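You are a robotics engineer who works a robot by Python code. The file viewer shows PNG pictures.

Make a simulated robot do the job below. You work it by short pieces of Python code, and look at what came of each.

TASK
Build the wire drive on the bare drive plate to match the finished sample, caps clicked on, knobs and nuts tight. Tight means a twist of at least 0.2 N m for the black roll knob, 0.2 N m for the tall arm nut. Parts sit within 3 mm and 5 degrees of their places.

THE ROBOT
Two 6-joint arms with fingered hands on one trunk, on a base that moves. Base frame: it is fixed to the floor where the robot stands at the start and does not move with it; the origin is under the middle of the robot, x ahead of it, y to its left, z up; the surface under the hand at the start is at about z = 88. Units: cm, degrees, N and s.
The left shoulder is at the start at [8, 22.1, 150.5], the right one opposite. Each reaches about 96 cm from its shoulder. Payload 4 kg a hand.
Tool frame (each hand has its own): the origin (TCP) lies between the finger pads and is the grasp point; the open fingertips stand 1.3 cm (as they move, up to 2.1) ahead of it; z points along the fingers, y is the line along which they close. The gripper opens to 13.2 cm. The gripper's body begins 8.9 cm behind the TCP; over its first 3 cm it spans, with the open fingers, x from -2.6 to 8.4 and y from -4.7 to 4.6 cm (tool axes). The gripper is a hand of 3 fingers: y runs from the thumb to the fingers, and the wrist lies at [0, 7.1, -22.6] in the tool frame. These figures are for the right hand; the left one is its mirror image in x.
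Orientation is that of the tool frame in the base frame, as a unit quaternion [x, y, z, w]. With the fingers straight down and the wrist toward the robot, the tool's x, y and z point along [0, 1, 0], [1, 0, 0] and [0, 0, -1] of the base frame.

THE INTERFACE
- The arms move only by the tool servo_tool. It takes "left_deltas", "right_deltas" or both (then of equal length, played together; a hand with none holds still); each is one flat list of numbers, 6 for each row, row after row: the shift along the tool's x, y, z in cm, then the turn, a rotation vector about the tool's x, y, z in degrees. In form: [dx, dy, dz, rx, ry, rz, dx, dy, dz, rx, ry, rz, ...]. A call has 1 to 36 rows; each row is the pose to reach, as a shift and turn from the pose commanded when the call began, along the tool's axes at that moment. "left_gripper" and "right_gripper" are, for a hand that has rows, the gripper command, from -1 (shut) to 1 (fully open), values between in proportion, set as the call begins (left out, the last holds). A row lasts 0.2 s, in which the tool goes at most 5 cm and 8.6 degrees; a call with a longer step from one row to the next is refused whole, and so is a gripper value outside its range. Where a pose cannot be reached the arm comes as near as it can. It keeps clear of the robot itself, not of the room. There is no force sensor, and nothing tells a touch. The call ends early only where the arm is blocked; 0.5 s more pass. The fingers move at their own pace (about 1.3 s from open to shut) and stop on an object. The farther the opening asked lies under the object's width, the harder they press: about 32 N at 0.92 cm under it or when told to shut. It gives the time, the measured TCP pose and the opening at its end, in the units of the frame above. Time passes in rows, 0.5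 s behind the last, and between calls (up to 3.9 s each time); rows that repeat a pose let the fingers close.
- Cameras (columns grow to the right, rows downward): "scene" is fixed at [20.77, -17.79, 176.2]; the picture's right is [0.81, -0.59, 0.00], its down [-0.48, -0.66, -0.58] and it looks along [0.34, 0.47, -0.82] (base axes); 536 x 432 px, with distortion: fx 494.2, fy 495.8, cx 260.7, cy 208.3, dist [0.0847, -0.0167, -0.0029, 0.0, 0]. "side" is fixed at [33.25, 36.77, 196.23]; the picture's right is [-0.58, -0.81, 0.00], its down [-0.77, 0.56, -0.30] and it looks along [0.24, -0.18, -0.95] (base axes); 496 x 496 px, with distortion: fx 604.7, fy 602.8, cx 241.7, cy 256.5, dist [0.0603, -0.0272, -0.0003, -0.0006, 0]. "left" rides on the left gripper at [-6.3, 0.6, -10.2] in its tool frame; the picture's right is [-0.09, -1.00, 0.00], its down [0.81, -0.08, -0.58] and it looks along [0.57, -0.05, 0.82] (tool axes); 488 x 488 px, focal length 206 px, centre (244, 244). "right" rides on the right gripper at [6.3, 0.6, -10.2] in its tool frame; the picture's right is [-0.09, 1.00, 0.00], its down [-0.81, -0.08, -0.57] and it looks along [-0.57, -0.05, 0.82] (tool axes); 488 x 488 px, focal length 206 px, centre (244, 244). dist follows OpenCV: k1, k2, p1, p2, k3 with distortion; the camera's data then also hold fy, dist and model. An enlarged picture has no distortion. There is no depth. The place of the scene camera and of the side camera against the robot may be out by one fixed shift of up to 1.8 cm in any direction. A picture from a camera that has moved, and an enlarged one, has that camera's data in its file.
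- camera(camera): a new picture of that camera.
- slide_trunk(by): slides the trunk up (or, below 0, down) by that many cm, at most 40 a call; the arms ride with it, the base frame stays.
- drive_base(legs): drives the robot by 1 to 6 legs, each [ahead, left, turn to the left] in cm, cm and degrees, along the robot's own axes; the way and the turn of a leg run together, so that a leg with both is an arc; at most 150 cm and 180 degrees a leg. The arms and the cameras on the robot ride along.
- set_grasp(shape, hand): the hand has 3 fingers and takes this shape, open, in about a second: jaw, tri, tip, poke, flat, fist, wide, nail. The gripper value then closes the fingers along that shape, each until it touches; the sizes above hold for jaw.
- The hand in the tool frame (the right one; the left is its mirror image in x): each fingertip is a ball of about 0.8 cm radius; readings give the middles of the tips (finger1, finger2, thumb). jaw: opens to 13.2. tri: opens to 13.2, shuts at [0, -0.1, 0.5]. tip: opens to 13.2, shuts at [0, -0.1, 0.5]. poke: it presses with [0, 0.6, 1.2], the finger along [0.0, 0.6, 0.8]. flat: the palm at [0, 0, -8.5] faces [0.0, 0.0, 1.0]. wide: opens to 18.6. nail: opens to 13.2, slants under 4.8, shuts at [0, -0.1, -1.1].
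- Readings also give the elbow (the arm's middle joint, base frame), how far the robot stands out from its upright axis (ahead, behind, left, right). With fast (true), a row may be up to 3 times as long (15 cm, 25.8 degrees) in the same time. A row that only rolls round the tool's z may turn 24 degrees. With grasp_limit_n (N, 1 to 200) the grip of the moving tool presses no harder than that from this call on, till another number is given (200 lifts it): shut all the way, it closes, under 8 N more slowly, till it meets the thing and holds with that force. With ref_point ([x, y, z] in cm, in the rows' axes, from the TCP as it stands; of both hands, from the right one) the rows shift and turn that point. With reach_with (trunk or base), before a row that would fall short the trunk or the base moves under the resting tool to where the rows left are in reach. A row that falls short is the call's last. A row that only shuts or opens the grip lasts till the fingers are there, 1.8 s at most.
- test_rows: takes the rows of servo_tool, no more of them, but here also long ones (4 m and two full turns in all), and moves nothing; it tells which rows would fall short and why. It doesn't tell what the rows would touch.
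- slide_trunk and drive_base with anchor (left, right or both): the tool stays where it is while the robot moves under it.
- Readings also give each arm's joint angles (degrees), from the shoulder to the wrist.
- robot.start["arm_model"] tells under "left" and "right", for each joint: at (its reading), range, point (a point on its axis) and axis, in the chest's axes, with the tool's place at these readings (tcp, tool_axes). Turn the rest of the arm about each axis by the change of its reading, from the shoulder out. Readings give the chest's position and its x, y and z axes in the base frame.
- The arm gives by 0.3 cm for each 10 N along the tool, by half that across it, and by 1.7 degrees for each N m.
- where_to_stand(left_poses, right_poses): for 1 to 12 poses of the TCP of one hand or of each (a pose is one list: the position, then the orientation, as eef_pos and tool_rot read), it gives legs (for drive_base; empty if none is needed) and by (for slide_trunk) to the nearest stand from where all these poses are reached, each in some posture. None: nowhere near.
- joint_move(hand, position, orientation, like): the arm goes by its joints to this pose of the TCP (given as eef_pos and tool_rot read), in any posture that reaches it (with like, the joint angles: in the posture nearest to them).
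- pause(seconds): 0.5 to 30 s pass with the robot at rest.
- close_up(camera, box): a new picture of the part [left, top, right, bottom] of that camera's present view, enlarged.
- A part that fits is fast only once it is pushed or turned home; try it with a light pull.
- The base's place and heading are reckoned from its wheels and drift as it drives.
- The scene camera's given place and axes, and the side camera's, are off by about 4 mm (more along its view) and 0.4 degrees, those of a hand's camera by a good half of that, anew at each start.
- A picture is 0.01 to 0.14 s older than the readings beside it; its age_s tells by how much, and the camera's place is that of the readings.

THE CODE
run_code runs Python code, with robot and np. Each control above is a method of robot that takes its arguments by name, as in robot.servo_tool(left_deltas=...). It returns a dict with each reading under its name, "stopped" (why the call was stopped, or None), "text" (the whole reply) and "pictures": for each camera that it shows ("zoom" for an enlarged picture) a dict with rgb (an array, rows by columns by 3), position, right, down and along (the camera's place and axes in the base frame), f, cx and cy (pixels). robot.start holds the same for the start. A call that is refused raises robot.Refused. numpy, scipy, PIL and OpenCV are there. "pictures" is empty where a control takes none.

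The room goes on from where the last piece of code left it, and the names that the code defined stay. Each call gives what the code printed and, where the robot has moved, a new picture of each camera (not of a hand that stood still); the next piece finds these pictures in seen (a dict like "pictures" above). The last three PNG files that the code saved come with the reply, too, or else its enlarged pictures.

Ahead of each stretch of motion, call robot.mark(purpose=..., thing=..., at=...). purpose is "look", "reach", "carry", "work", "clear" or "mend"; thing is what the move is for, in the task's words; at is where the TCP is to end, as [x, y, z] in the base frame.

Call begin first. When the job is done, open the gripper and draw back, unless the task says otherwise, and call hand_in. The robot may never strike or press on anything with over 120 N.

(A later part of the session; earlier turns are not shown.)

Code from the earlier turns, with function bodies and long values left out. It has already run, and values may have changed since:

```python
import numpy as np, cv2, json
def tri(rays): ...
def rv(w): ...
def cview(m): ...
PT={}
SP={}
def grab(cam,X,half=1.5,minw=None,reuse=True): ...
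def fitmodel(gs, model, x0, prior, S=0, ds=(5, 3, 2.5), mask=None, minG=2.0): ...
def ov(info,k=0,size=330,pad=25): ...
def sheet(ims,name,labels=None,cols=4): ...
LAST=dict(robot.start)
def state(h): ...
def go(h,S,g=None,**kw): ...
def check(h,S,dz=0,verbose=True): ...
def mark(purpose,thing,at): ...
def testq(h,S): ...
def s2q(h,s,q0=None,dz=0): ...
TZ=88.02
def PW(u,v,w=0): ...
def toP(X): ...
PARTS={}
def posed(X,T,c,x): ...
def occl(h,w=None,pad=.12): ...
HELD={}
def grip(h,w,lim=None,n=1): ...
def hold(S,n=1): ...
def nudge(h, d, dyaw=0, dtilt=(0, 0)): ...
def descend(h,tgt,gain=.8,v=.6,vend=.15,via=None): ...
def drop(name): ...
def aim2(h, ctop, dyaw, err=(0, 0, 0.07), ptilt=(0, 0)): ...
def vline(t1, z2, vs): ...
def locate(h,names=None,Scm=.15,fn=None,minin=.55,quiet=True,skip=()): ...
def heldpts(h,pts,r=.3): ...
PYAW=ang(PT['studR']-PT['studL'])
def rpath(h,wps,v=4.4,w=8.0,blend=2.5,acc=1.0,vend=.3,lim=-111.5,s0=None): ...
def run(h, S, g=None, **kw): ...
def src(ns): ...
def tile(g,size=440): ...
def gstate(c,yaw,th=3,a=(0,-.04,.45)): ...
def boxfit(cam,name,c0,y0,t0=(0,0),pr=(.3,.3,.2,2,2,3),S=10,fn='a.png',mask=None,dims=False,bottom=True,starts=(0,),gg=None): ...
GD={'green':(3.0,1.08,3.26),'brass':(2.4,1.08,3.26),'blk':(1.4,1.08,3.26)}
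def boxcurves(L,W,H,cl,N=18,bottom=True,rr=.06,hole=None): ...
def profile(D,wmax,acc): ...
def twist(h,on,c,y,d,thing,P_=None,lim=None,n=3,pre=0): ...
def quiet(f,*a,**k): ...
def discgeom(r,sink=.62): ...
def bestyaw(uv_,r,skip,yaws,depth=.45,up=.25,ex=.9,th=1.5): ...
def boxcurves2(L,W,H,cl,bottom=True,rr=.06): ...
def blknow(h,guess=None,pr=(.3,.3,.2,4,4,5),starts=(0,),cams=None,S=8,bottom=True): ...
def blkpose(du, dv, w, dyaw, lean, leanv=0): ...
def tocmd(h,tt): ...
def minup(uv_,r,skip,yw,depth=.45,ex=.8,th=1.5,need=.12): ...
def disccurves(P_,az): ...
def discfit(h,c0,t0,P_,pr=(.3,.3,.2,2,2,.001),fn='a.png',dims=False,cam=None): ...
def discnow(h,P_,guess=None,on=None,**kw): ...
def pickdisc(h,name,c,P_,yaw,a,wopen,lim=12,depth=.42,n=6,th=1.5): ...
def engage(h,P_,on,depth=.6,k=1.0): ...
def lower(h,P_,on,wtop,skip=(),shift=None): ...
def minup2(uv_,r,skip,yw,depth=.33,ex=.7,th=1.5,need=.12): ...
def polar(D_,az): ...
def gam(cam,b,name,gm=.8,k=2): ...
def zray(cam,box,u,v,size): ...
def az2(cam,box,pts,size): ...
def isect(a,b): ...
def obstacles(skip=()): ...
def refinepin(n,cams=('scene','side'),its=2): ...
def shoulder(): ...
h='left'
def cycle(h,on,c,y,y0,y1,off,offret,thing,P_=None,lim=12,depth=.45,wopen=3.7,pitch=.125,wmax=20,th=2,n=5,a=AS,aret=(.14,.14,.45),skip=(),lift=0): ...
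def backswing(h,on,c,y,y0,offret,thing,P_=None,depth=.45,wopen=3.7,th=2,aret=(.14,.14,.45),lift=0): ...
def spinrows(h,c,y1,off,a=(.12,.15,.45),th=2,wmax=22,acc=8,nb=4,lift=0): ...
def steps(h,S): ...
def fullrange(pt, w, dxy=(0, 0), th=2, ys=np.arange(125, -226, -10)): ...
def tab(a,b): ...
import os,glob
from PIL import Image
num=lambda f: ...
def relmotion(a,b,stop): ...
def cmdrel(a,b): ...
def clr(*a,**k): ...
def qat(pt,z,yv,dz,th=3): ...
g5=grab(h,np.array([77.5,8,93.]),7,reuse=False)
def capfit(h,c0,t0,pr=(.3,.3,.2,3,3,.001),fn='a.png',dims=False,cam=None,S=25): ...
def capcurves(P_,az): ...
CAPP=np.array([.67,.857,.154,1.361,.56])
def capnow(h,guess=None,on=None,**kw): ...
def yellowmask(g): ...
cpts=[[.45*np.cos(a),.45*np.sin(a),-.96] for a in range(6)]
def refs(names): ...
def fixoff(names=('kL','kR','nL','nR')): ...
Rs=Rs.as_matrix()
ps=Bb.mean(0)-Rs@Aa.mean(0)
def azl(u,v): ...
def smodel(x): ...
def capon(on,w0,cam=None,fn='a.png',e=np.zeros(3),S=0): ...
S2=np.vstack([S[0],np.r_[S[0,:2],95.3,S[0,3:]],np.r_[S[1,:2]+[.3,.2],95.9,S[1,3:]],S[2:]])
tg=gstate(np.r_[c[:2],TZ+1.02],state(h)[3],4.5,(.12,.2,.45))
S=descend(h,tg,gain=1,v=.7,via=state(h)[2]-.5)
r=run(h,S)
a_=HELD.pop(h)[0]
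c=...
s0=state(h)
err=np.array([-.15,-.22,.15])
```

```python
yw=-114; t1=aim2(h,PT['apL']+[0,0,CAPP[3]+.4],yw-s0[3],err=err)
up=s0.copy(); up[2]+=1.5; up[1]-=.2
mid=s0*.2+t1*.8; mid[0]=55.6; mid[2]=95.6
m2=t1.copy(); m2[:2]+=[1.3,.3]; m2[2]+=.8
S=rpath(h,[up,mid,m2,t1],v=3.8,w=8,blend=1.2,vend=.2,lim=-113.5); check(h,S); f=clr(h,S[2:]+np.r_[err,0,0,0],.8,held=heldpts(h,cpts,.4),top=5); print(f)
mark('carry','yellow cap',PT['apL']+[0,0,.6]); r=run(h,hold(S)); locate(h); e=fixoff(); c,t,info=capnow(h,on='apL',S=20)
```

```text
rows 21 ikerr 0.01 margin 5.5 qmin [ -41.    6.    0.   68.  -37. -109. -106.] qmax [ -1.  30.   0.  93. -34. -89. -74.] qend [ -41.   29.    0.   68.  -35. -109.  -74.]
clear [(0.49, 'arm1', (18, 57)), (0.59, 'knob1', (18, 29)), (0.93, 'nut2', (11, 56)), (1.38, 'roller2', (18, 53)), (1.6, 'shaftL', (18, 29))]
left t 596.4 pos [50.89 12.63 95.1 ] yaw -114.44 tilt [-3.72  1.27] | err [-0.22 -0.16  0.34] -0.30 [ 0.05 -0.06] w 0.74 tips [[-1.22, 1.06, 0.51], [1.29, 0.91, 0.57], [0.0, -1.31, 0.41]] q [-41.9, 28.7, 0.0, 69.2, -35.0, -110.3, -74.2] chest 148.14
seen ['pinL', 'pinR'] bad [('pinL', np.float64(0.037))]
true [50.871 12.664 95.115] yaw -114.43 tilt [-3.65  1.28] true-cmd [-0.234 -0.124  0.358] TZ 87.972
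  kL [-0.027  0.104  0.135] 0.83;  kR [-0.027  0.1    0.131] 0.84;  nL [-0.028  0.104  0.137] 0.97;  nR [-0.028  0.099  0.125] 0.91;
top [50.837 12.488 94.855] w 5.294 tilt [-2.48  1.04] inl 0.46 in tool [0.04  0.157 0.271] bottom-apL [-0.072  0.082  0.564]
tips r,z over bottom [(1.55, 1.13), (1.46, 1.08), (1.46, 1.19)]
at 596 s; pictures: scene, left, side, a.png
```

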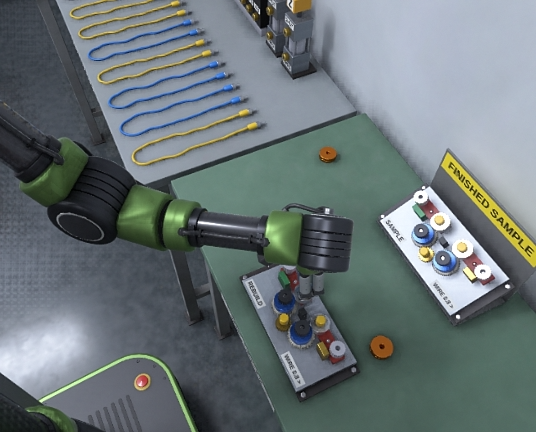

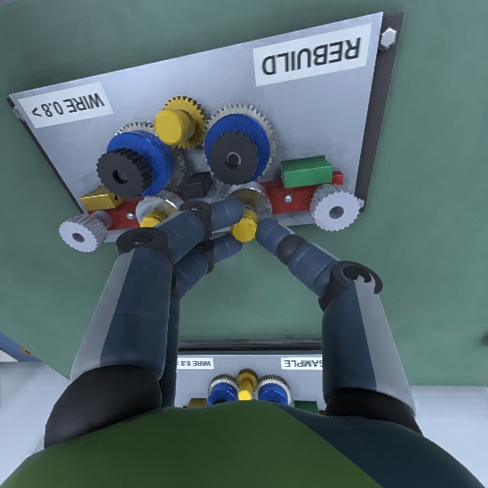

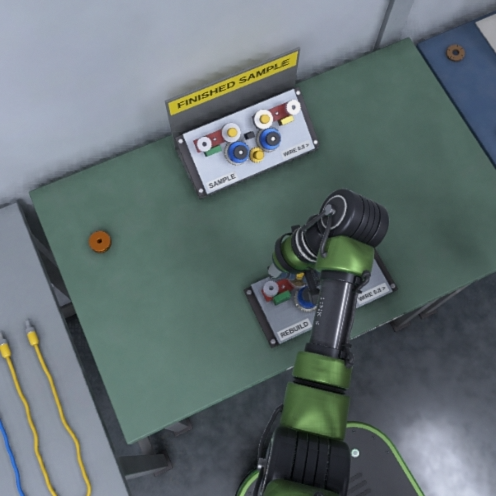

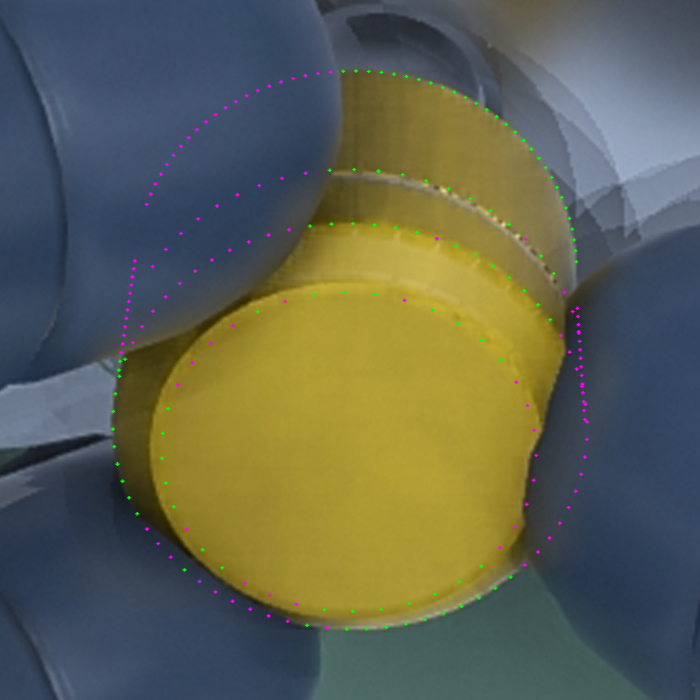

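```python
t1=nudge(h,[.03,-.04,-.25],dtilt=(2.2,-.9)); s=state(h)
r=go(h,[s*.5+t1*.5,t1]); locate(h); e=fixoff(); c,t,info=capnow(h,on='apL',S=12)
b=(c-e+rv(np.radians(np.r_[t,0]))@[0,0,-CAPP[3]]-PT['apL']); print('true bottom offset',b.round(3))
if np.linalg.norm(b[:2])<.14 and np.linalg.norm(t)<2.2:
    t1=nudge(h,np.r_[-b[:2]*.9,-.03]); S=np.vstack([t1,vline(t1,t1[2]-b[2]-.48,[.15,.2,.2])])
    r=go(h,S); locate(h); e=fixoff(); c,t,info=capnow(h,on='apL',S=15)
```

```text
left t 597.3 pos [50.91 12.57 94.65] yaw -114.30 tilt [-1.19  0.48] | err [-0.22 -0.17  0.14] -0.16 [0.38 0.06] w 0.69 tips [[-1.22, 1.06, 0.51], [1.29, 0.91, 0.57], [0.0, -1.31, 0.41]] q [-42.9, 29.5, 0.0, 66.8, -37.1, -110.4, -73.4] chest 148.14
seen ['pinL', 'pinR'] bad []
true [50.851 12.534 94.622] yaw -114.38 tilt [-1.26  0.44] true-cmd [-0.279 -0.204  0.108] TZ 87.972
  kL [0.009 0.002 0.019] 0.84;  kR [ 0.012 -0.     0.017] 0.86;  nL [0.005 0.006 0.01 ] 0.92;  nR [ 0.016 -0.004  0.003] 0.91;
top [50.824 12.376 94.357] w 4.795 tilt [-0.61  0.69] inl 0.43 in tool [0.04  0.149 0.268] bottom-apL [-0.076  0.014  0.064]
tips r,z over bottom [(1.55, 1.12), (1.47, 1.08), (1.46, 1.21)]
true bottom offset [-0.087  0.013  0.05 ]
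left t 598.5 pos [51.   12.51 93.9 ] yaw -114.44 tilt [-1.22  0.37] | err [-0.21 -0.21 -0.05] -0.30 [ 0.36 -0.05] w 0.69 tips [[-1.22, 1.06, 0.51], [1.29, 0.91, 0.57], [0.0, -1.31, 0.41]] q [-42.8, 29.7, 0.0, 65.5, -36.9, -109.6, -72.8] chest 148.13
seen ['pinL', 'pinR'] bad []
true [50.964 12.494 94.027] yaw -114.47 tilt [-1.33  0.39] true-cmd [-0.244 -0.23   0.072] TZ 87.973
  kL [ 0.016  0.008 -0.029] 0.86;  kR [ 0.014  0.008 -0.023] 0.86;  nL [ 0.02   0.008 -0.039] 0.92;  nR [ 0.01   0.008 -0.022] 0.93;
top [50.942 12.337 93.769] w 4.206 tilt [-0.8  1.2] inl 0.45 in tool [0.044 0.146 0.263] bottom-apL [ 0.03  -0.029 -0.524]
tips r,z over bottom [(1.56, 1.09), (1.47, 1.08), (1.46, 1.21)]
at 599 s; pictures: scene, left, side, a.png
```

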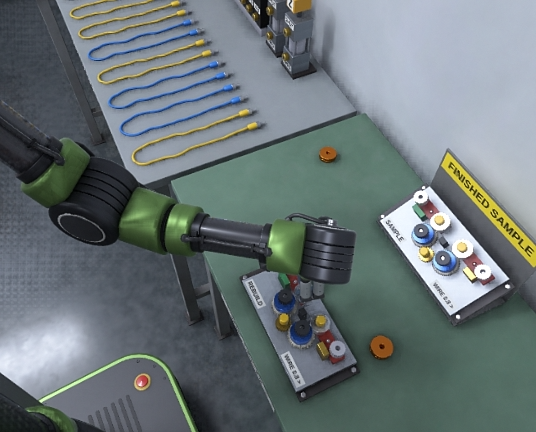

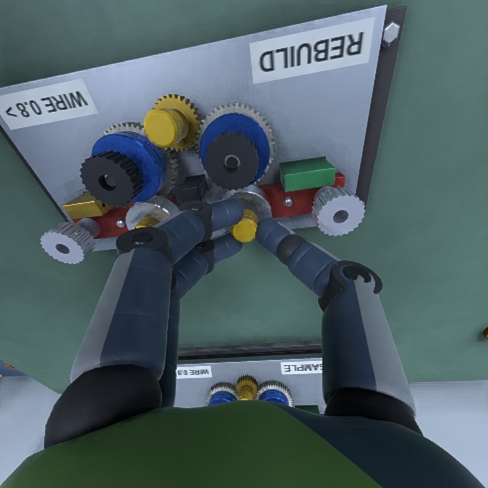

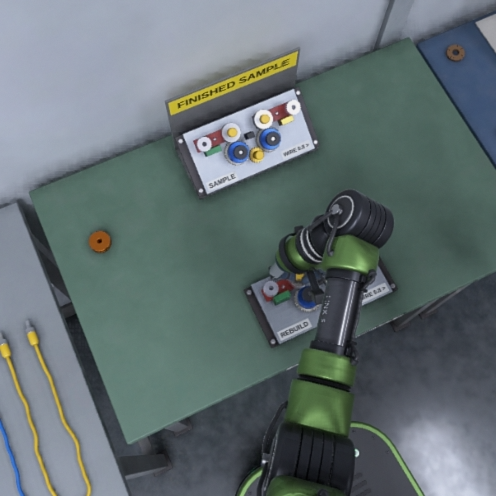

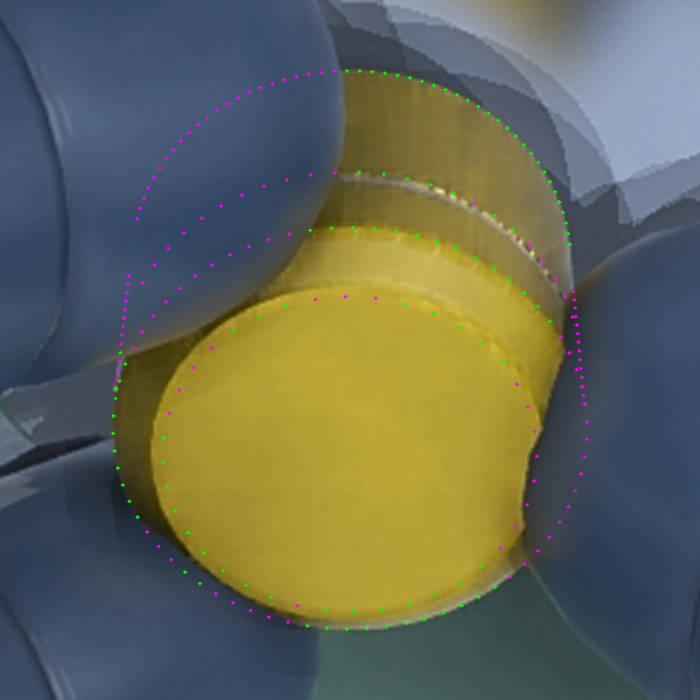

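```python
mark('work','yellow cap',PT['apL']+[0,0,.6]); s=state(h)
S=np.array([s+[-.04,.02,-d,0,0,0] for d in(.18,.36,.54,.7,.85,1.0,1.12,1.12)])
r=go(h,S,0,grasp_limit_n=23); locate(h); e=fixoff(); capon('apL',3.85,e=e,fn='b.png'); c,t,info=capnow(h,(np.r_[PT['apL'][:2],PW(0,0,3.85)[2]]+e,np.zeros(2)),on='apL',S=20,pr=(.1,.1,.3,1,1,.001))
```

```text
left t 600.3 pos [50.99 12.48 93.39] yaw -114.30 tilt [-1.38  0.17] | err [-0.18 -0.26  0.56] -0.16 [ 0.2  -0.25] w 0.89 tips [[-1.2, 0.98, 0.32], [1.16, 0.83, 0.4], [0.08, -1.15, 0.27]] q [-42.9, 29.8, 0.0, 64.2, -36.7, -108.5, -71.7] chest 148.17
seen ['pinL'] bad []
true [50.995 12.542 93.417] yaw -114.23 tilt [-1.37  0.18] true-cmd [-0.173 -0.201  0.582] TZ 87.973
  kL [ 0.011 -0.001 -0.006] 0.86;  kR [ 0.024 -0.007 -0.009] 0.84;  nL [ 0.002  0.01  -0.01 ] 0.91;  nR [ 0.037 -0.008 -0.022] 0.94;
left apL cap top w 3.787 off [ 0.016 -0.008] inl 0.43
top [50.928 12.334 93.328] w 3.765 tilt [-0.07  0.52] inl 0.42 in tool [0.024 0.215 0.094] bottom-apL [ 0.032 -0.015 -0.965]
tips r,z over bottom [(1.44, 1.13), (1.3, 1.08), (1.36, 1.16)]
at 600 s; pictures: scene, left, side, b.png, a.png
```

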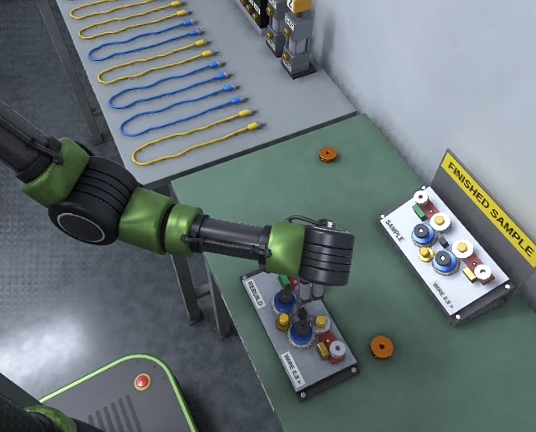

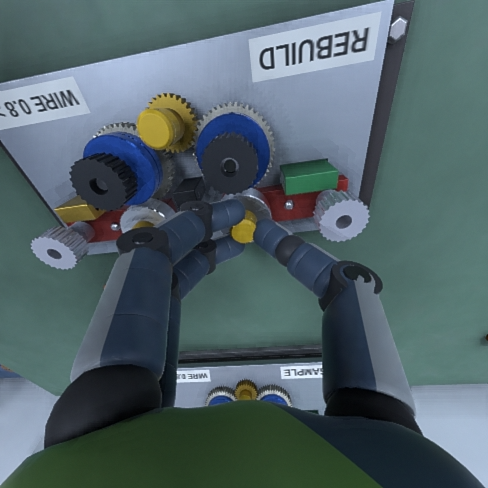

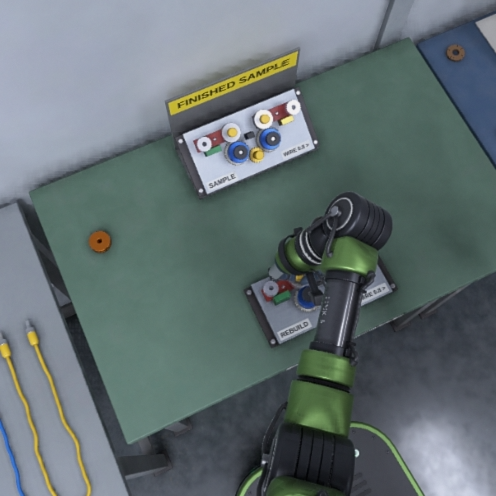

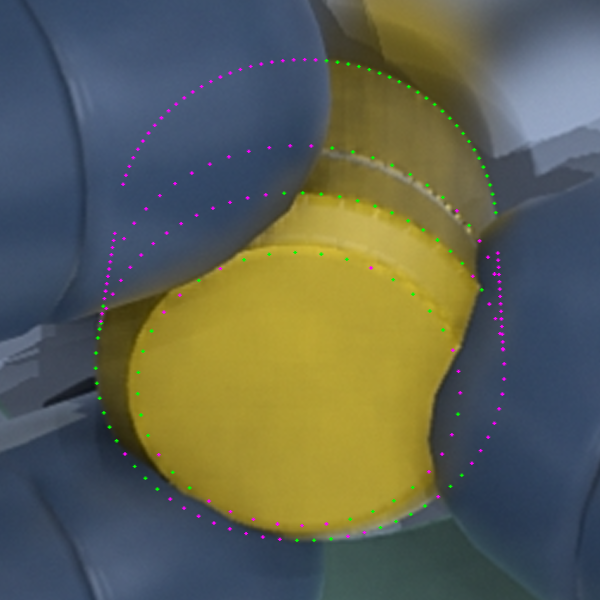

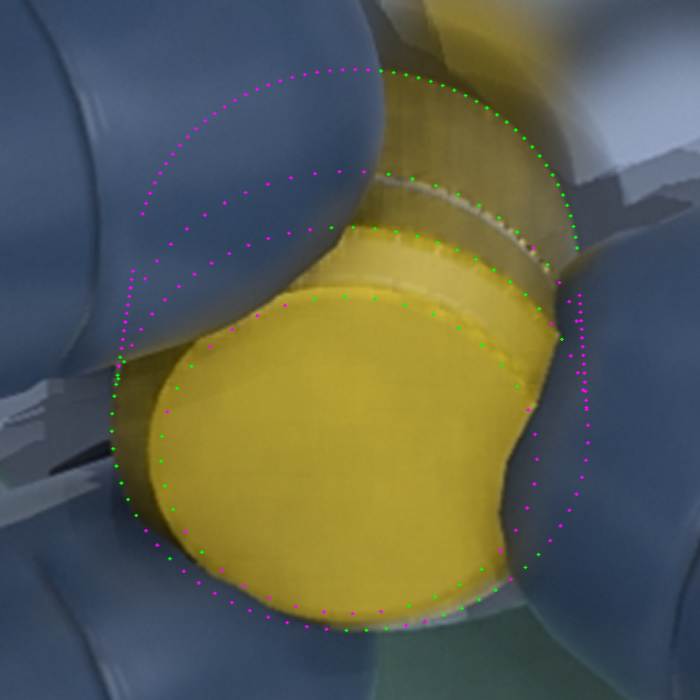

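```python
s=state(h); S=np.array([s+[0,0,d,0,0,0] for d in(.2,.4,.45,.6,.75,.85,.9)])
r=go(h,S,0,grasp_limit_n=7); locate(h); e=fixoff(); capon('apL',3.85,e=e,fn='b.png'); c,t,info=capnow(h,(np.r_[PT['apL'][:2],PW(0,0,3.8)[2]]+e,np.zeros(2)),on='apL',S=30,pr=(.1,.1,.3,1,1,.001))
```

```text
left t 601.7 pos [50.94 12.6  93.63] yaw -114.44 tilt [-1.36  0.29] | err [-0.23 -0.14 -0.1 ] -0.30 [ 0.22 -0.14] w 0.79 tips [[-1.17, 1.07, 0.49], [1.23, 1.03, 0.49], [-0.03, -1.26, 0.39]] q [-42.9, 29.6, 0.0, 65.1, -36.8, -109.1, -72.3] chest 148.2
seen ['pinL'] bad []
true [50.905 12.518 93.689] yaw -114.44 tilt [-1.29  0.29] true-cmd [-0.263 -0.223 -0.046] TZ 87.974
  kL [-0.027  0.017  0.08 ] 0.85;  kR [-0.031  0.015  0.082] 0.85;  nL [-0.023  0.017  0.069] 0.92;  nR [-0.034  0.011  0.074] 0.93;
left apL cap top w 3.785 off [ 0.022 -0.016] inl 0.43
top [50.892 12.345 93.399] w 3.836 tilt [-0.24  0.43] inl 0.41 in tool [0.058 0.156 0.293] bottom-apL [-0.002 -0.008 -0.894]
tips r,z over bottom [(1.53, 1.17), (1.47, 1.19), (1.42, 1.24)]
at 602 s; pictures: scene, side, b.png, a.png
```

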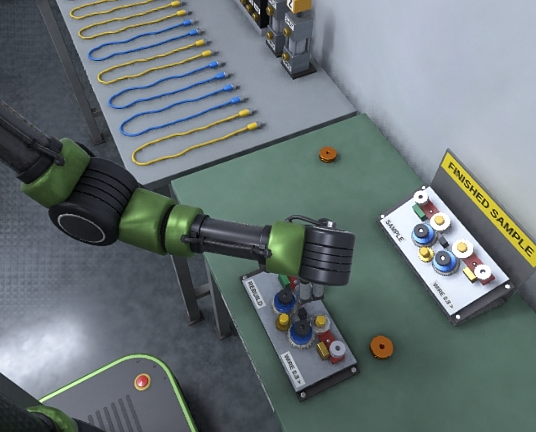

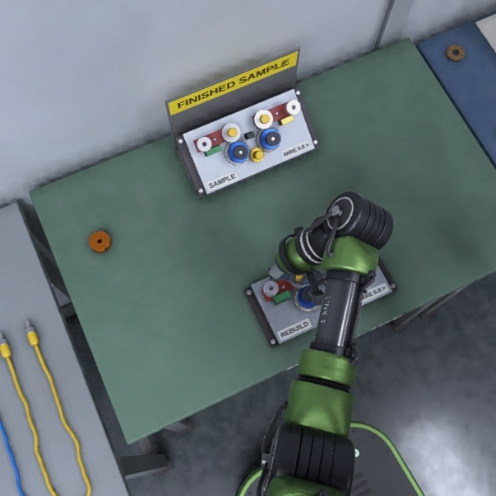

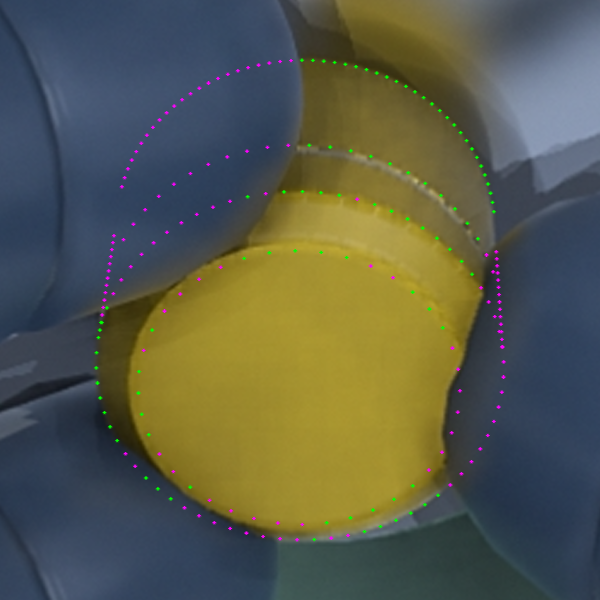

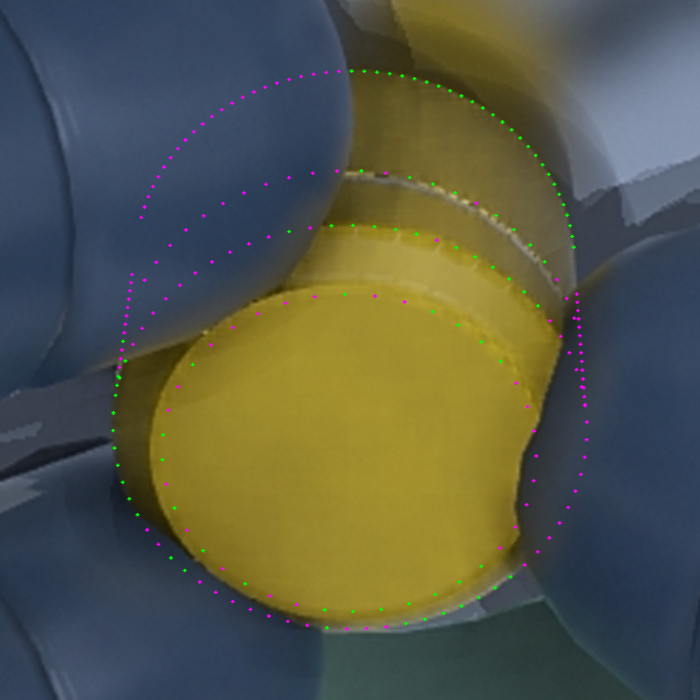

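```python
print('clock',LAST['clock'],'width',LAST['left_width'],state(h).round(2))
PARTS['cap3']=dict(c=np.r_[PT['apL'][:2],PW(0,0,2.43)[2]])
mark('clear','yellow cap',state(h)[:3]); grip(h,1.75,200,n=1); HELD.pop(h,None)
locate(h); e=fixoff(); ims=[]
for on,w_ in(('apL',3.8),('shaftP',3.4)):
    w2,i_=capon(on,w_,e=e,fn=None); ims.append(ov(i_,0,500))
sheet(ims,'b.png')
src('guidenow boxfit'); print(GD)
```

```text
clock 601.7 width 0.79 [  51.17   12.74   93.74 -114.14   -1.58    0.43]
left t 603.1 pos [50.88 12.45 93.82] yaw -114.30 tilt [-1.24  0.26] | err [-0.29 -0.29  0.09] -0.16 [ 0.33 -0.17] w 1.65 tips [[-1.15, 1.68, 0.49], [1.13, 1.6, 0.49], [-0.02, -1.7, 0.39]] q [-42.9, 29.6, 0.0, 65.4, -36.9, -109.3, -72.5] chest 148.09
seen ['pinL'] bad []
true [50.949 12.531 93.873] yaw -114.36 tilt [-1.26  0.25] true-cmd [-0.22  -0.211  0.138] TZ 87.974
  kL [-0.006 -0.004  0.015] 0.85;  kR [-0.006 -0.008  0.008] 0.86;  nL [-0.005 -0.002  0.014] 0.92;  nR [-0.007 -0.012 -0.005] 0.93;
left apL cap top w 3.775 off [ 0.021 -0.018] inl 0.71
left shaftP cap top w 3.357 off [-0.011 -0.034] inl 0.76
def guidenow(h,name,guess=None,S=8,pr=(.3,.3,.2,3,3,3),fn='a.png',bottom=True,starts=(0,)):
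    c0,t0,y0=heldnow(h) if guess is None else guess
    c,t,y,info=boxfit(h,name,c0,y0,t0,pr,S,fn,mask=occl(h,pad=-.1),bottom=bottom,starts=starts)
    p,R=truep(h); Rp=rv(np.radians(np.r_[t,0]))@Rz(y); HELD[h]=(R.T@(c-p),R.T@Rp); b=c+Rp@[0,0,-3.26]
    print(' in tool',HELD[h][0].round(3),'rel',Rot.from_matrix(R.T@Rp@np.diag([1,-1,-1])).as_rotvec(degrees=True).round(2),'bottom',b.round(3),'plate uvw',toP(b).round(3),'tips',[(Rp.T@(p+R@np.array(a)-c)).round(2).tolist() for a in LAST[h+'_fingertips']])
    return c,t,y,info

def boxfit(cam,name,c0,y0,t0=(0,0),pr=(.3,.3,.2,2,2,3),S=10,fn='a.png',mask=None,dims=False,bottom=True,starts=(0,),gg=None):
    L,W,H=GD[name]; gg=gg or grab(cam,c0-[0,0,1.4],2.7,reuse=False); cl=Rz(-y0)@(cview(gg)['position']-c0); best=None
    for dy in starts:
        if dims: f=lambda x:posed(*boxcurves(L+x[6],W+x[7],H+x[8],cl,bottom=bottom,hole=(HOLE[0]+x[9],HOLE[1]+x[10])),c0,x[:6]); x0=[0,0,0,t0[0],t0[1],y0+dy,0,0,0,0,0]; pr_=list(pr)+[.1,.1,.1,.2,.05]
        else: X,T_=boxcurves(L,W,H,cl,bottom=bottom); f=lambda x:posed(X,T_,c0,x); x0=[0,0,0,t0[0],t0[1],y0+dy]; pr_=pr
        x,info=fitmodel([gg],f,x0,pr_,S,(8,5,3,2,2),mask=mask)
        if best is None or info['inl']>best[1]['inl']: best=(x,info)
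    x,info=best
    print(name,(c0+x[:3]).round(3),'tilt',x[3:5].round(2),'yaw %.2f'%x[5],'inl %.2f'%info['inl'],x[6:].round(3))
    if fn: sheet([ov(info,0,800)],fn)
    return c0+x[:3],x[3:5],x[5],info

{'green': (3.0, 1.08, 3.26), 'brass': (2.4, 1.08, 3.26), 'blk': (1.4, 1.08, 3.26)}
at 603 s; pictures: scene, left, side, b.png
```

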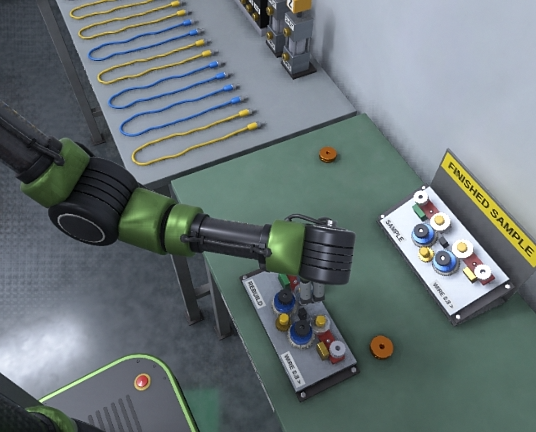

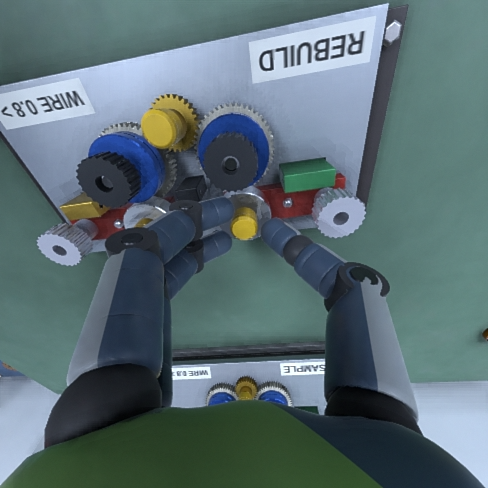

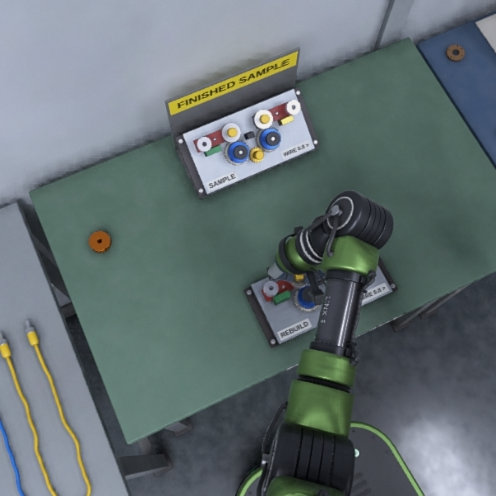

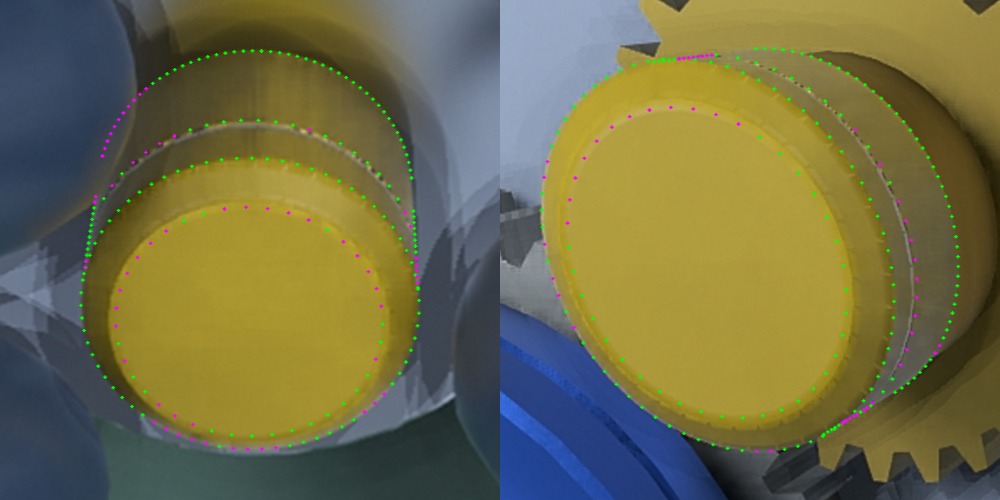

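```python
ims=[]
for n in('green','blk','brass'):
    c0=PARTS[n]['c']+[0,0,3.28]
    c_,t_,y_,i_=boxfit(h,n,c0,PYAW,pr=(.2,.2,.2,3,3,3),S=12,fn=None,mask=occl(h,pad=0),bottom=False)
    print('   uvw',toP(c_-e).round(3),'slot uvw',toP(c0).round(3),'yaw off %.2f'%(y_-PYAW)); ims.append(ov(i_,0,450))
# the sample's green guide, from the hand picture taken earlier
xs=np.array([.156,.123,-.011,1.019,-.201,.091]); R_=Rs@rv(np.radians(xs[3:])); p_=ps+xs[:3]
ug=toP(PARTS['green']['c'])[:2]; cl=R_.T@(cview(g5)['position']-p_)-np.r_[ug,2.3]; X,T_=boxcurves(*GD['green'],cl,bottom=False)
def gm(x):
    A_,B_=posed(X,T_,np.r_[ug,2.3],x); return A_@R_.T+p_,B_@R_.T
x,i_=fitmodel([g5],gm,np.zeros(6),(.15,.15,.2,1,1,1),8,(6,4,3,2)); print('sample green top uvw',(np.r_[ug,2.3]+x[:3]).round(3),x[3:].round(2),'inl %.2f'%i_['inl']); ims.append(ov(i_,0,450))
print({k:(R_.T@(SP[k]-ps)).round(2) for k in('g1','g2','g3','k1','k2','k3','k4','b1','b2')})
sheet(ims,'b.png',cols=2)
```

```text
green [49.804 16.844 91.867] tilt [ 0.27 -0.18] yaw -100.52 inl 0.86 []
   uvw [-7.572  1.241  2.293] slot uvw [-7.598  1.197  2.266] yaw off 0.32
blk [48.403  9.306 91.671] tilt [0.38 0.55] yaw -101.19 inl 0.71 []
   uvw [0.095 1.282 2.097] slot uvw [-0.001  1.201  2.269] yaw off -0.35
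brass [46.898  2.015 91.95 ] tilt [1.64 0.52] yaw -100.50 inl 0.75 []
   uvw [7.54  1.176 2.375] slot uvw [7.601 1.198 2.267] yaw off 0.34
sample green top uvw [-7.573  1.199  2.3  ] [ 0.15  0.38 -0.15] inl 0.87
{'g1': array([-9.07,  0.76,  2.15]), 'g2': array([-6.11,  0.75,  2.28]), 'g3': array([-6.07,  1.78,  2.31]), 'k1': array([-0.7 ,  0.83,  2.11]), 'k2': array([0.65, 0.77, 2.36]), 'k3': array([0.66, 1.75, 2.35]), 'k4': array([-0.69,  1.81,  2.11]), 'b1': array([6.43, 0.74, 2.28]), 'b2': array([8.76, 0.71, 2.21])}
at 603 s; pictures: b.png
```

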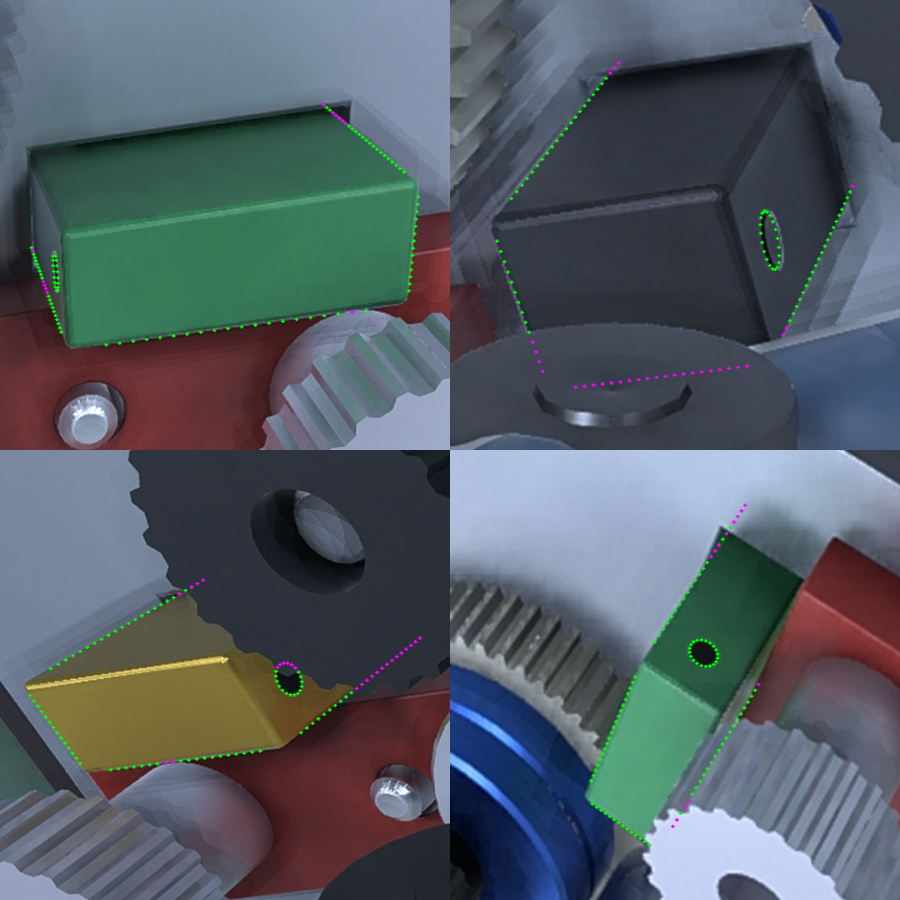

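```python
s0=state(h); err=np.array([-.2,-.2,.14])
S1=np.array([s0+[0,0,d,0,0,0] for d in(.5,1.4,2.3,2.9)]); S1[-1,3]-=3
t1=np.r_[46,36,105,-160,0,0]; mid=np.r_[51,17,101,-135,0,0]
S2=rpath(h,[mid,t1],v=4.0,blend=2,vend=.4,lim=-113,s0=S1[-1]); S=np.vstack([S1,S2]); check(h,S)
print(clr(h,S1+np.r_[err,0,0,0],1.7,skip=('arm1',),top=4)); print(clr(h,S2[1:]+np.r_[err,0,0,0],6,top=4)); print(clr(h,S2[3:]+np.r_[err,0,0,0],13,top=4)); print(S[:9].round(1)); testq(h,S)
```

```text
rows 18 ikerr 0.01 margin 3.3 qmin [ -42.   -3.    0.   66.  -42. -112. -142.] qmax [-22.  30.   0. 128. -29. -96. -73.] qend [ -22.   -3.    0.  128.  -29.  -96. -142.]
clear [(0.34, 'cap3', (0, 44)), (0.55, 'knob1', (0, 29)), (1.11, 'roller2', (0, 44)), (1.12, 'nut2', (0, 40))]
clear [(2.82, 'knob1', (0, 29)), (2.98, 'nut2', (0, 44)), (3.46, 'shaftL', (0, 29)), (3.73, 'cap3', (0, 14))]
clear [(5.65, 'knob1', (0, 29)), (6.17, 'knob2', (0, 14)), (6.18, 'shaftL', (0, 29)), (6.67, 'cap1', (0, 14))]
[[  51.2   12.7   94.2 -114.1   -1.6    0.4]
 [  51.2   12.7   95.1 -114.1   -1.6    0.4]
 [  51.2   12.7   96.  -114.1   -1.6    0.4]
 [  51.2   12.7   96.6 -117.1   -1.6    0.4]
 [  51.2   13.1   97.  -118.5   -1.5    0.4]
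 [  51.1   13.8   97.8 -121.7   -1.2    0.3]
 [  51.1   15.1   99.  -126.8   -0.7    0.2]
 [  50.9   16.9  100.7 -133.8   -0.1    0. ]
 [  50.1   20.4  101.7 -139.4    0.     0. ]]
every row is in reach
at 603 s; pictures: scene, side
```

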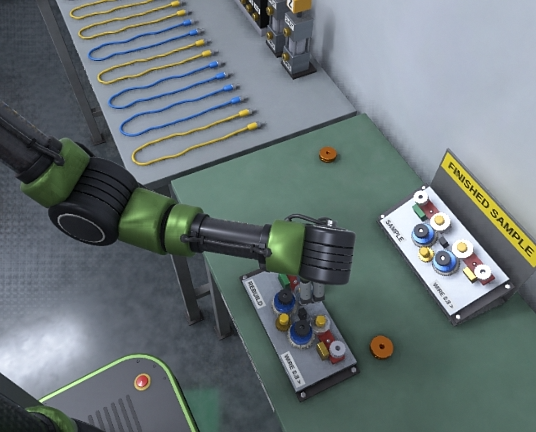

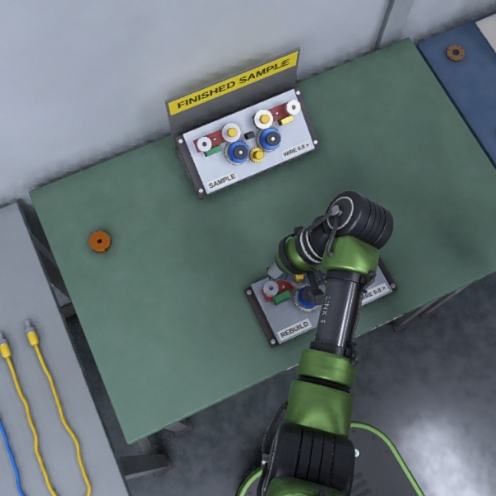

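```python
mark('clear','wire drive',t1[:3])
Sa=np.vstack([S1,S2[1:2]]); Sa[3,3]=s0[3]-2
r=run(h,Sa); assert r is not None and not r.get('stopped')
Sb=rpath(h,[np.r_[51,18,101.5,-138,0,0],t1],v=4.0,blend=2,vend=.4,lim=-113); check(h,Sb)
r=run(h,Sb,12.5,grasp_limit_n=200); assert r is not None and not r.get('stopped')
g1=grab('side',PW(0,0,2),13,reuse=False); g2=grab('side',np.array([78,6,92.]),14,reuse=False); g3=grab('scene',PW(0,0,2),13,reuse=False); g4=grab('scene',np.array([78,6,92.]),14,reuse=False)
sheet([tile(g,620) for g in(g1,g2,g3,g4)],'b.png',cols=2)
```

```text
left t 604.7 pos [50.89 13.64 97.9 ] yaw -122.00 tilt [-0.89  0.25] | err [-0.24 -0.19  0.15] -0.30 [ 0.28 -0.07] w 1.7 tips [[-1.15, 1.68, 0.49], [1.18, 1.69, 0.5], [0.06, -1.76, 0.38]] q [-42.7, 27.1, 0.0, 76.2, -40.2, -111.0, -84.6] chest 148.09
rows 14 ikerr 0.01 margin 4.9 qmin [ -42.   -3.    0.   77.  -42. -110. -142.] qmax [-22.  27.   0. 128. -29. -96. -86.] qend [ -22.   -3.    0.  128.  -29.  -96. -142.]
left t 608.0 pos [ 45.86  35.73 105.09] yaw -160.27 tilt [ 0.04 -0.33] | err [-0.14 -0.27  0.09] -0.27 [ 0.04 -0.33] w 12.46 tips [[-1.23, 7.13, 0.5], [1.19, 7.02, 0.49], [0.01, -7.19, 0.36]] q [-24.0, -2.9, 0.0, 129.0, -30.3, -96.8, -141.0] chest 148.28
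at 608 s; pictures: scene, left, side, b.png
```

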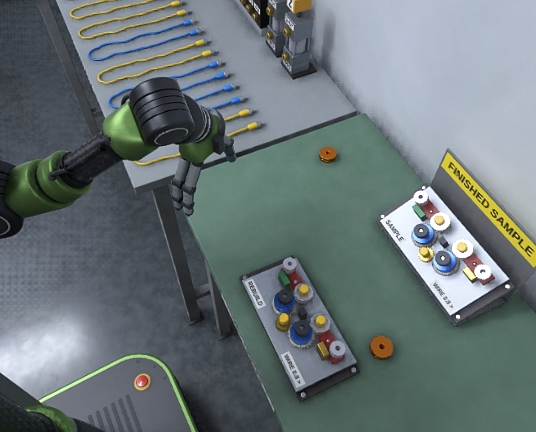

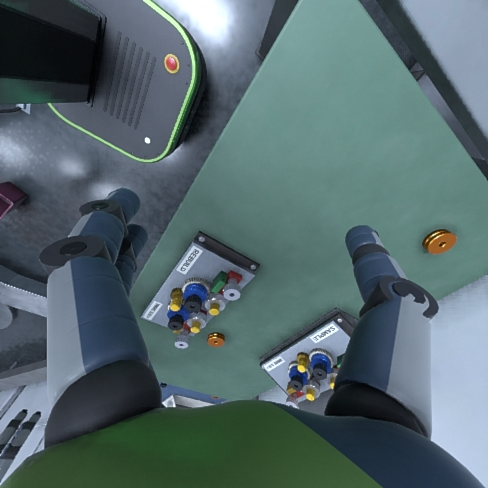

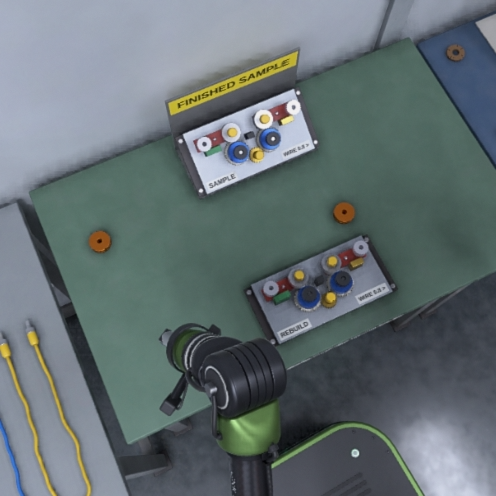

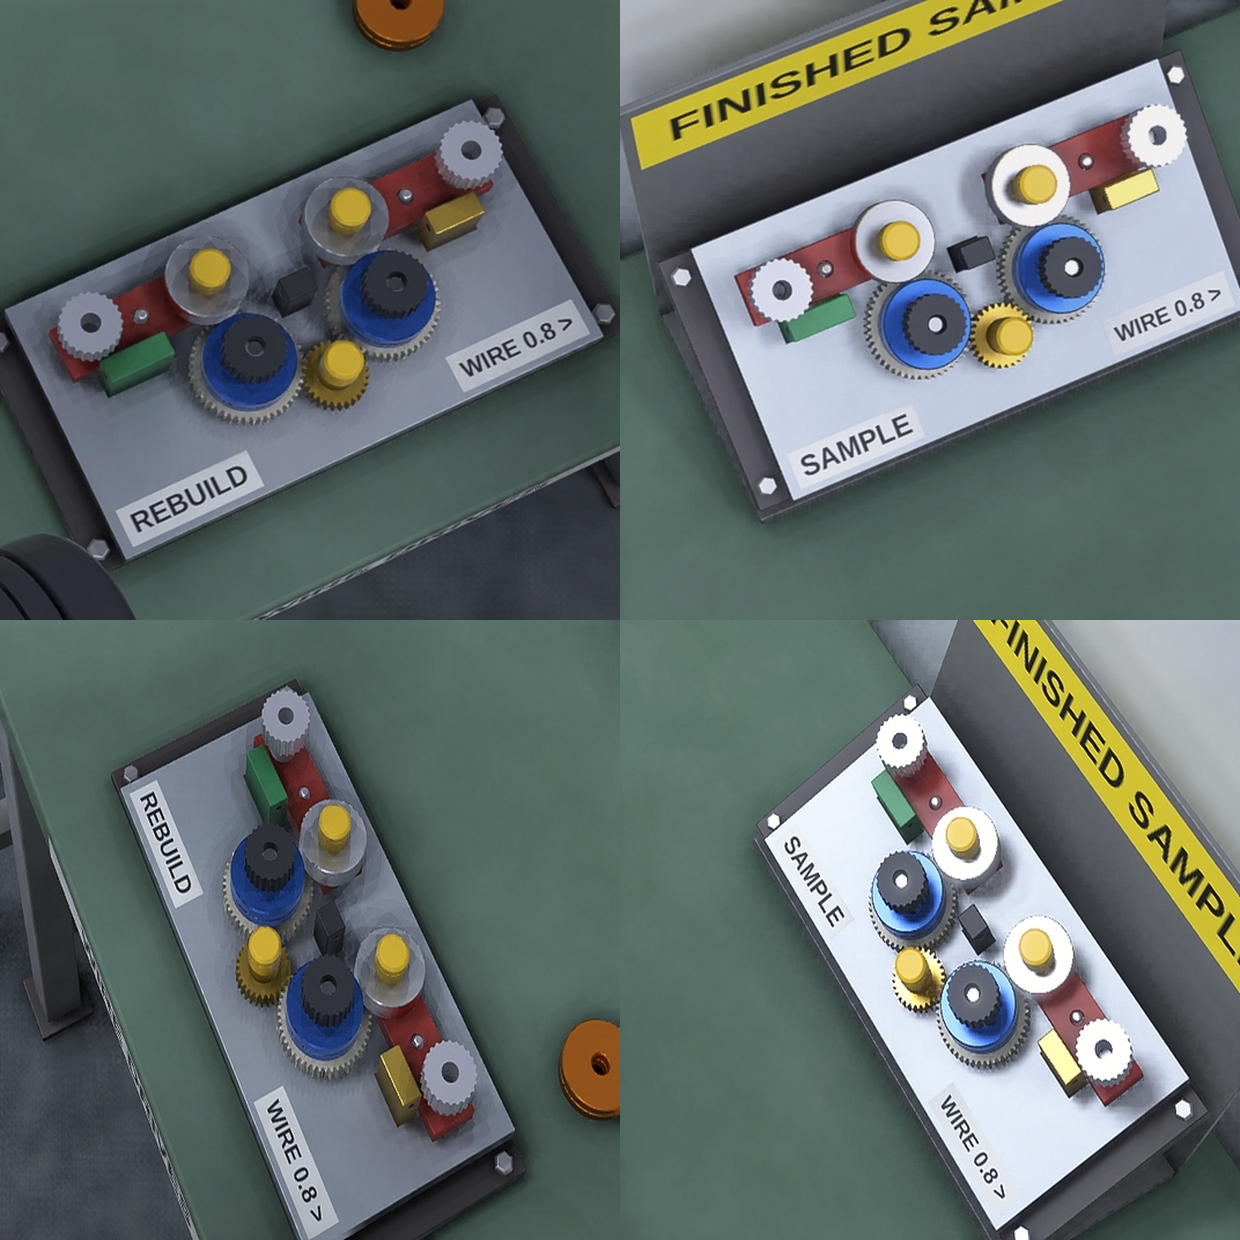

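```python
ims=[]
for n in('green','blk','brass'):
    c0=PARTS[n]['c']+[0,0,3.3]; gs=[grab(cam,c0-[0,0,1],2.7,reuse=False) for cam in('scene','side')]; rs=[]
    for gg in gs:
        c_,t_,y_,i_=boxfit(None,n,c0,PYAW,pr=(.2,.2,.01,1.5,1.5,3),S=8,fn=None,bottom=False,gg=gg); v=cview(gg); d=c_-v['position']; rs.append((v['position'],d/np.linalg.norm(d))); ims.append(ov(i_,0,300))
    print('   ==',n,'top uvw',toP(tri(rs)[0]).round(2),'nominal',toP(c0).round(2))
for on,w_ in(('apL',3.78),('apR',3.78),('shaftP',3.38)):
    rs=[]
    for cam in('scene','side'):
        c0=np.r_[PT[on][:2],PW(0,0,w_)[2]]; gg=grab(cam,c0-[0,0,.6],1.7,reuse=False); v=cview(gg); cl=v['position']-c0; X,T_=capcurves(CAPP,np.arctan2(cl[1],cl[0]))
        x,i_=fitmodel([gg],lambda x:posed(X,T_,c0,x),np.zeros(6),(.2,.2,.01,.1,.1,.001),8,(6,4,3,2)); d=c0+x[:3]-v['position']; rs.append((v['position'],d/np.linalg.norm(d))); ims.append(ov(i_,0,300))
    print('   == cap on',on,'top uvw',toP(tri(rs)[0]).round(2))
sheet(ims,'a.png',cols=4)
fs=sorted(glob.glob('pics/*.png'),key=num); out=[]
for cam in('scene','side'):
    Lc=[f for f in fs if f.endswith('_%s.png'%cam)]; out+=[np.array(Image.open(f).convert('RGB').resize((600,520))) for f in(Lc[0],Lc[-1])]
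sheet(out,'b.png',labels=['start','now','start','now'],cols=2)
```

```text
green [49.816 16.882 91.849] tilt [-0.59  0.72] yaw -100.81 inl 0.91 []
green [49.807 16.834 91.85 ] tilt [-0.27  0.46] yaw -100.43 inl 0.92 []
   == green top uvw [-7.57  1.22  2.36] nominal [-7.6   1.2   2.29]
blk [48.346  9.378 91.853] tilt [0.33 0.54] yaw -101.56 inl 0.94 []
blk [48.357  9.404 91.853] tilt [0.55 0.81] yaw -99.24 inl 0.94 []
   == blk top uvw [0.03 1.22 2.24] nominal [-0.    1.2   2.29]
brass [46.936  1.962 91.85 ] tilt [-0.07  0.57] yaw -101.30 inl 0.96 []
brass [46.939  1.937 91.85 ] tilt [0.43 1.37] yaw -100.45 inl 0.92 []
   == brass top uvw [7.6  1.21 2.32] nominal [7.6  1.2  2.29]
   == cap on apL top uvw [-3.35  3.12  3.87]
   == cap on apR top uvw [3.26 3.   3.88]
   == cap on shaftP top uvw [ 0.   -2.71  3.45]
Traceback (most recent call last):
  File "code307", line 17, in <module>
    sheet(out,'b.png',labels=['start','now','start','now'],cols=2)
    ~~~~~^^^^^^^^^^^^^^^^^^^^^^^^^^^^^^^^^^^^^^^^^^^^^^^^^^^^^^^^^
ValueError: could not broadcast input array from shape (520,600,3) into shape (520,520,3)
at 608 s; pictures: a.png
```

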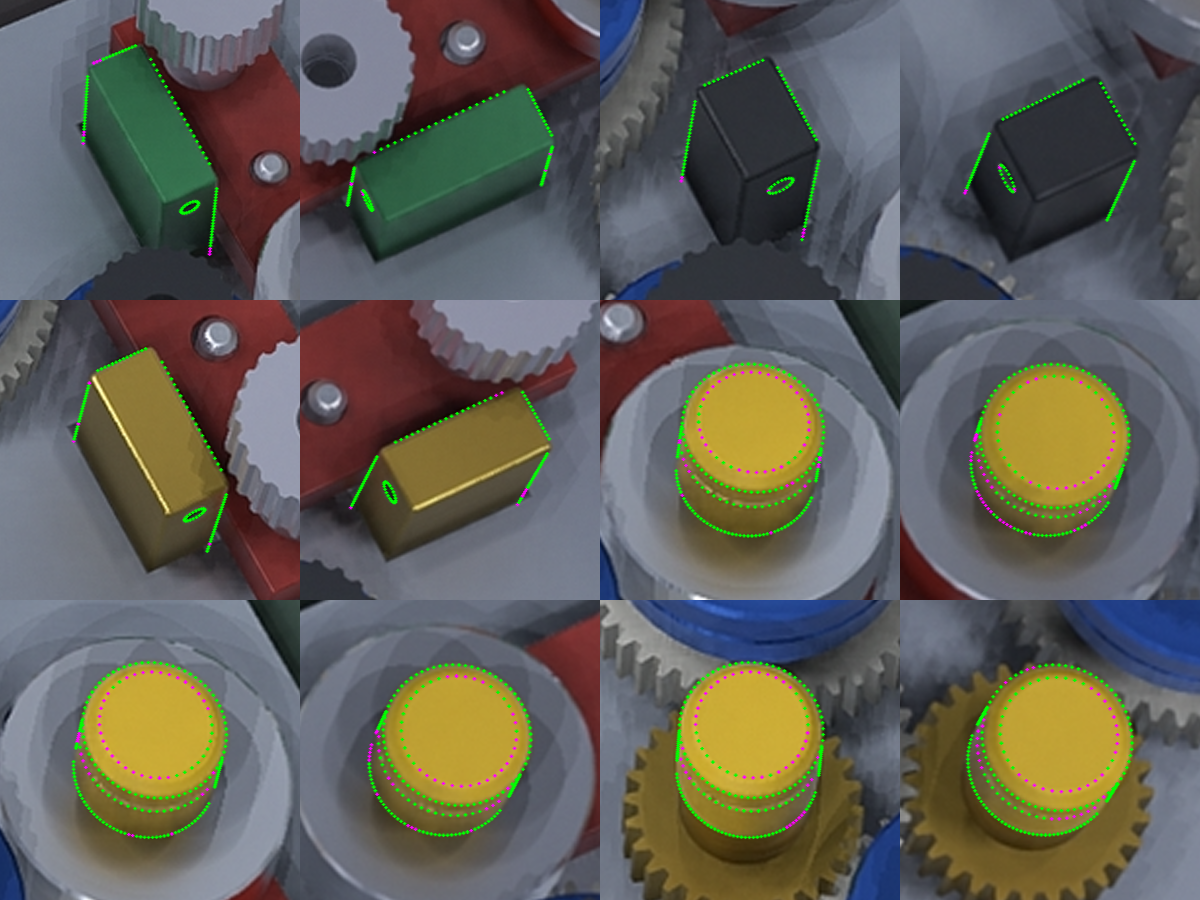

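```python
out=[]
for cam in('scene','side'):
    Lc=[f for f in fs if f.endswith('_%s.png'%cam)]; print(Lc[0],Lc[-1]); out+=[np.array(Image.open(f).convert('RGB').resize((600,600))) for f in(Lc[0],Lc[-1])]
sheet(out,'b.png',labels=['start','now','start','now'],cols=2)
print(LAST['left_width'],LAST['right_width'])
```

```text
pics/000_scene.png pics/2072_scene.png
pics/000_side.png pics/2072_side.png
12.46 5.47
at 608 s; pictures: b.png
```

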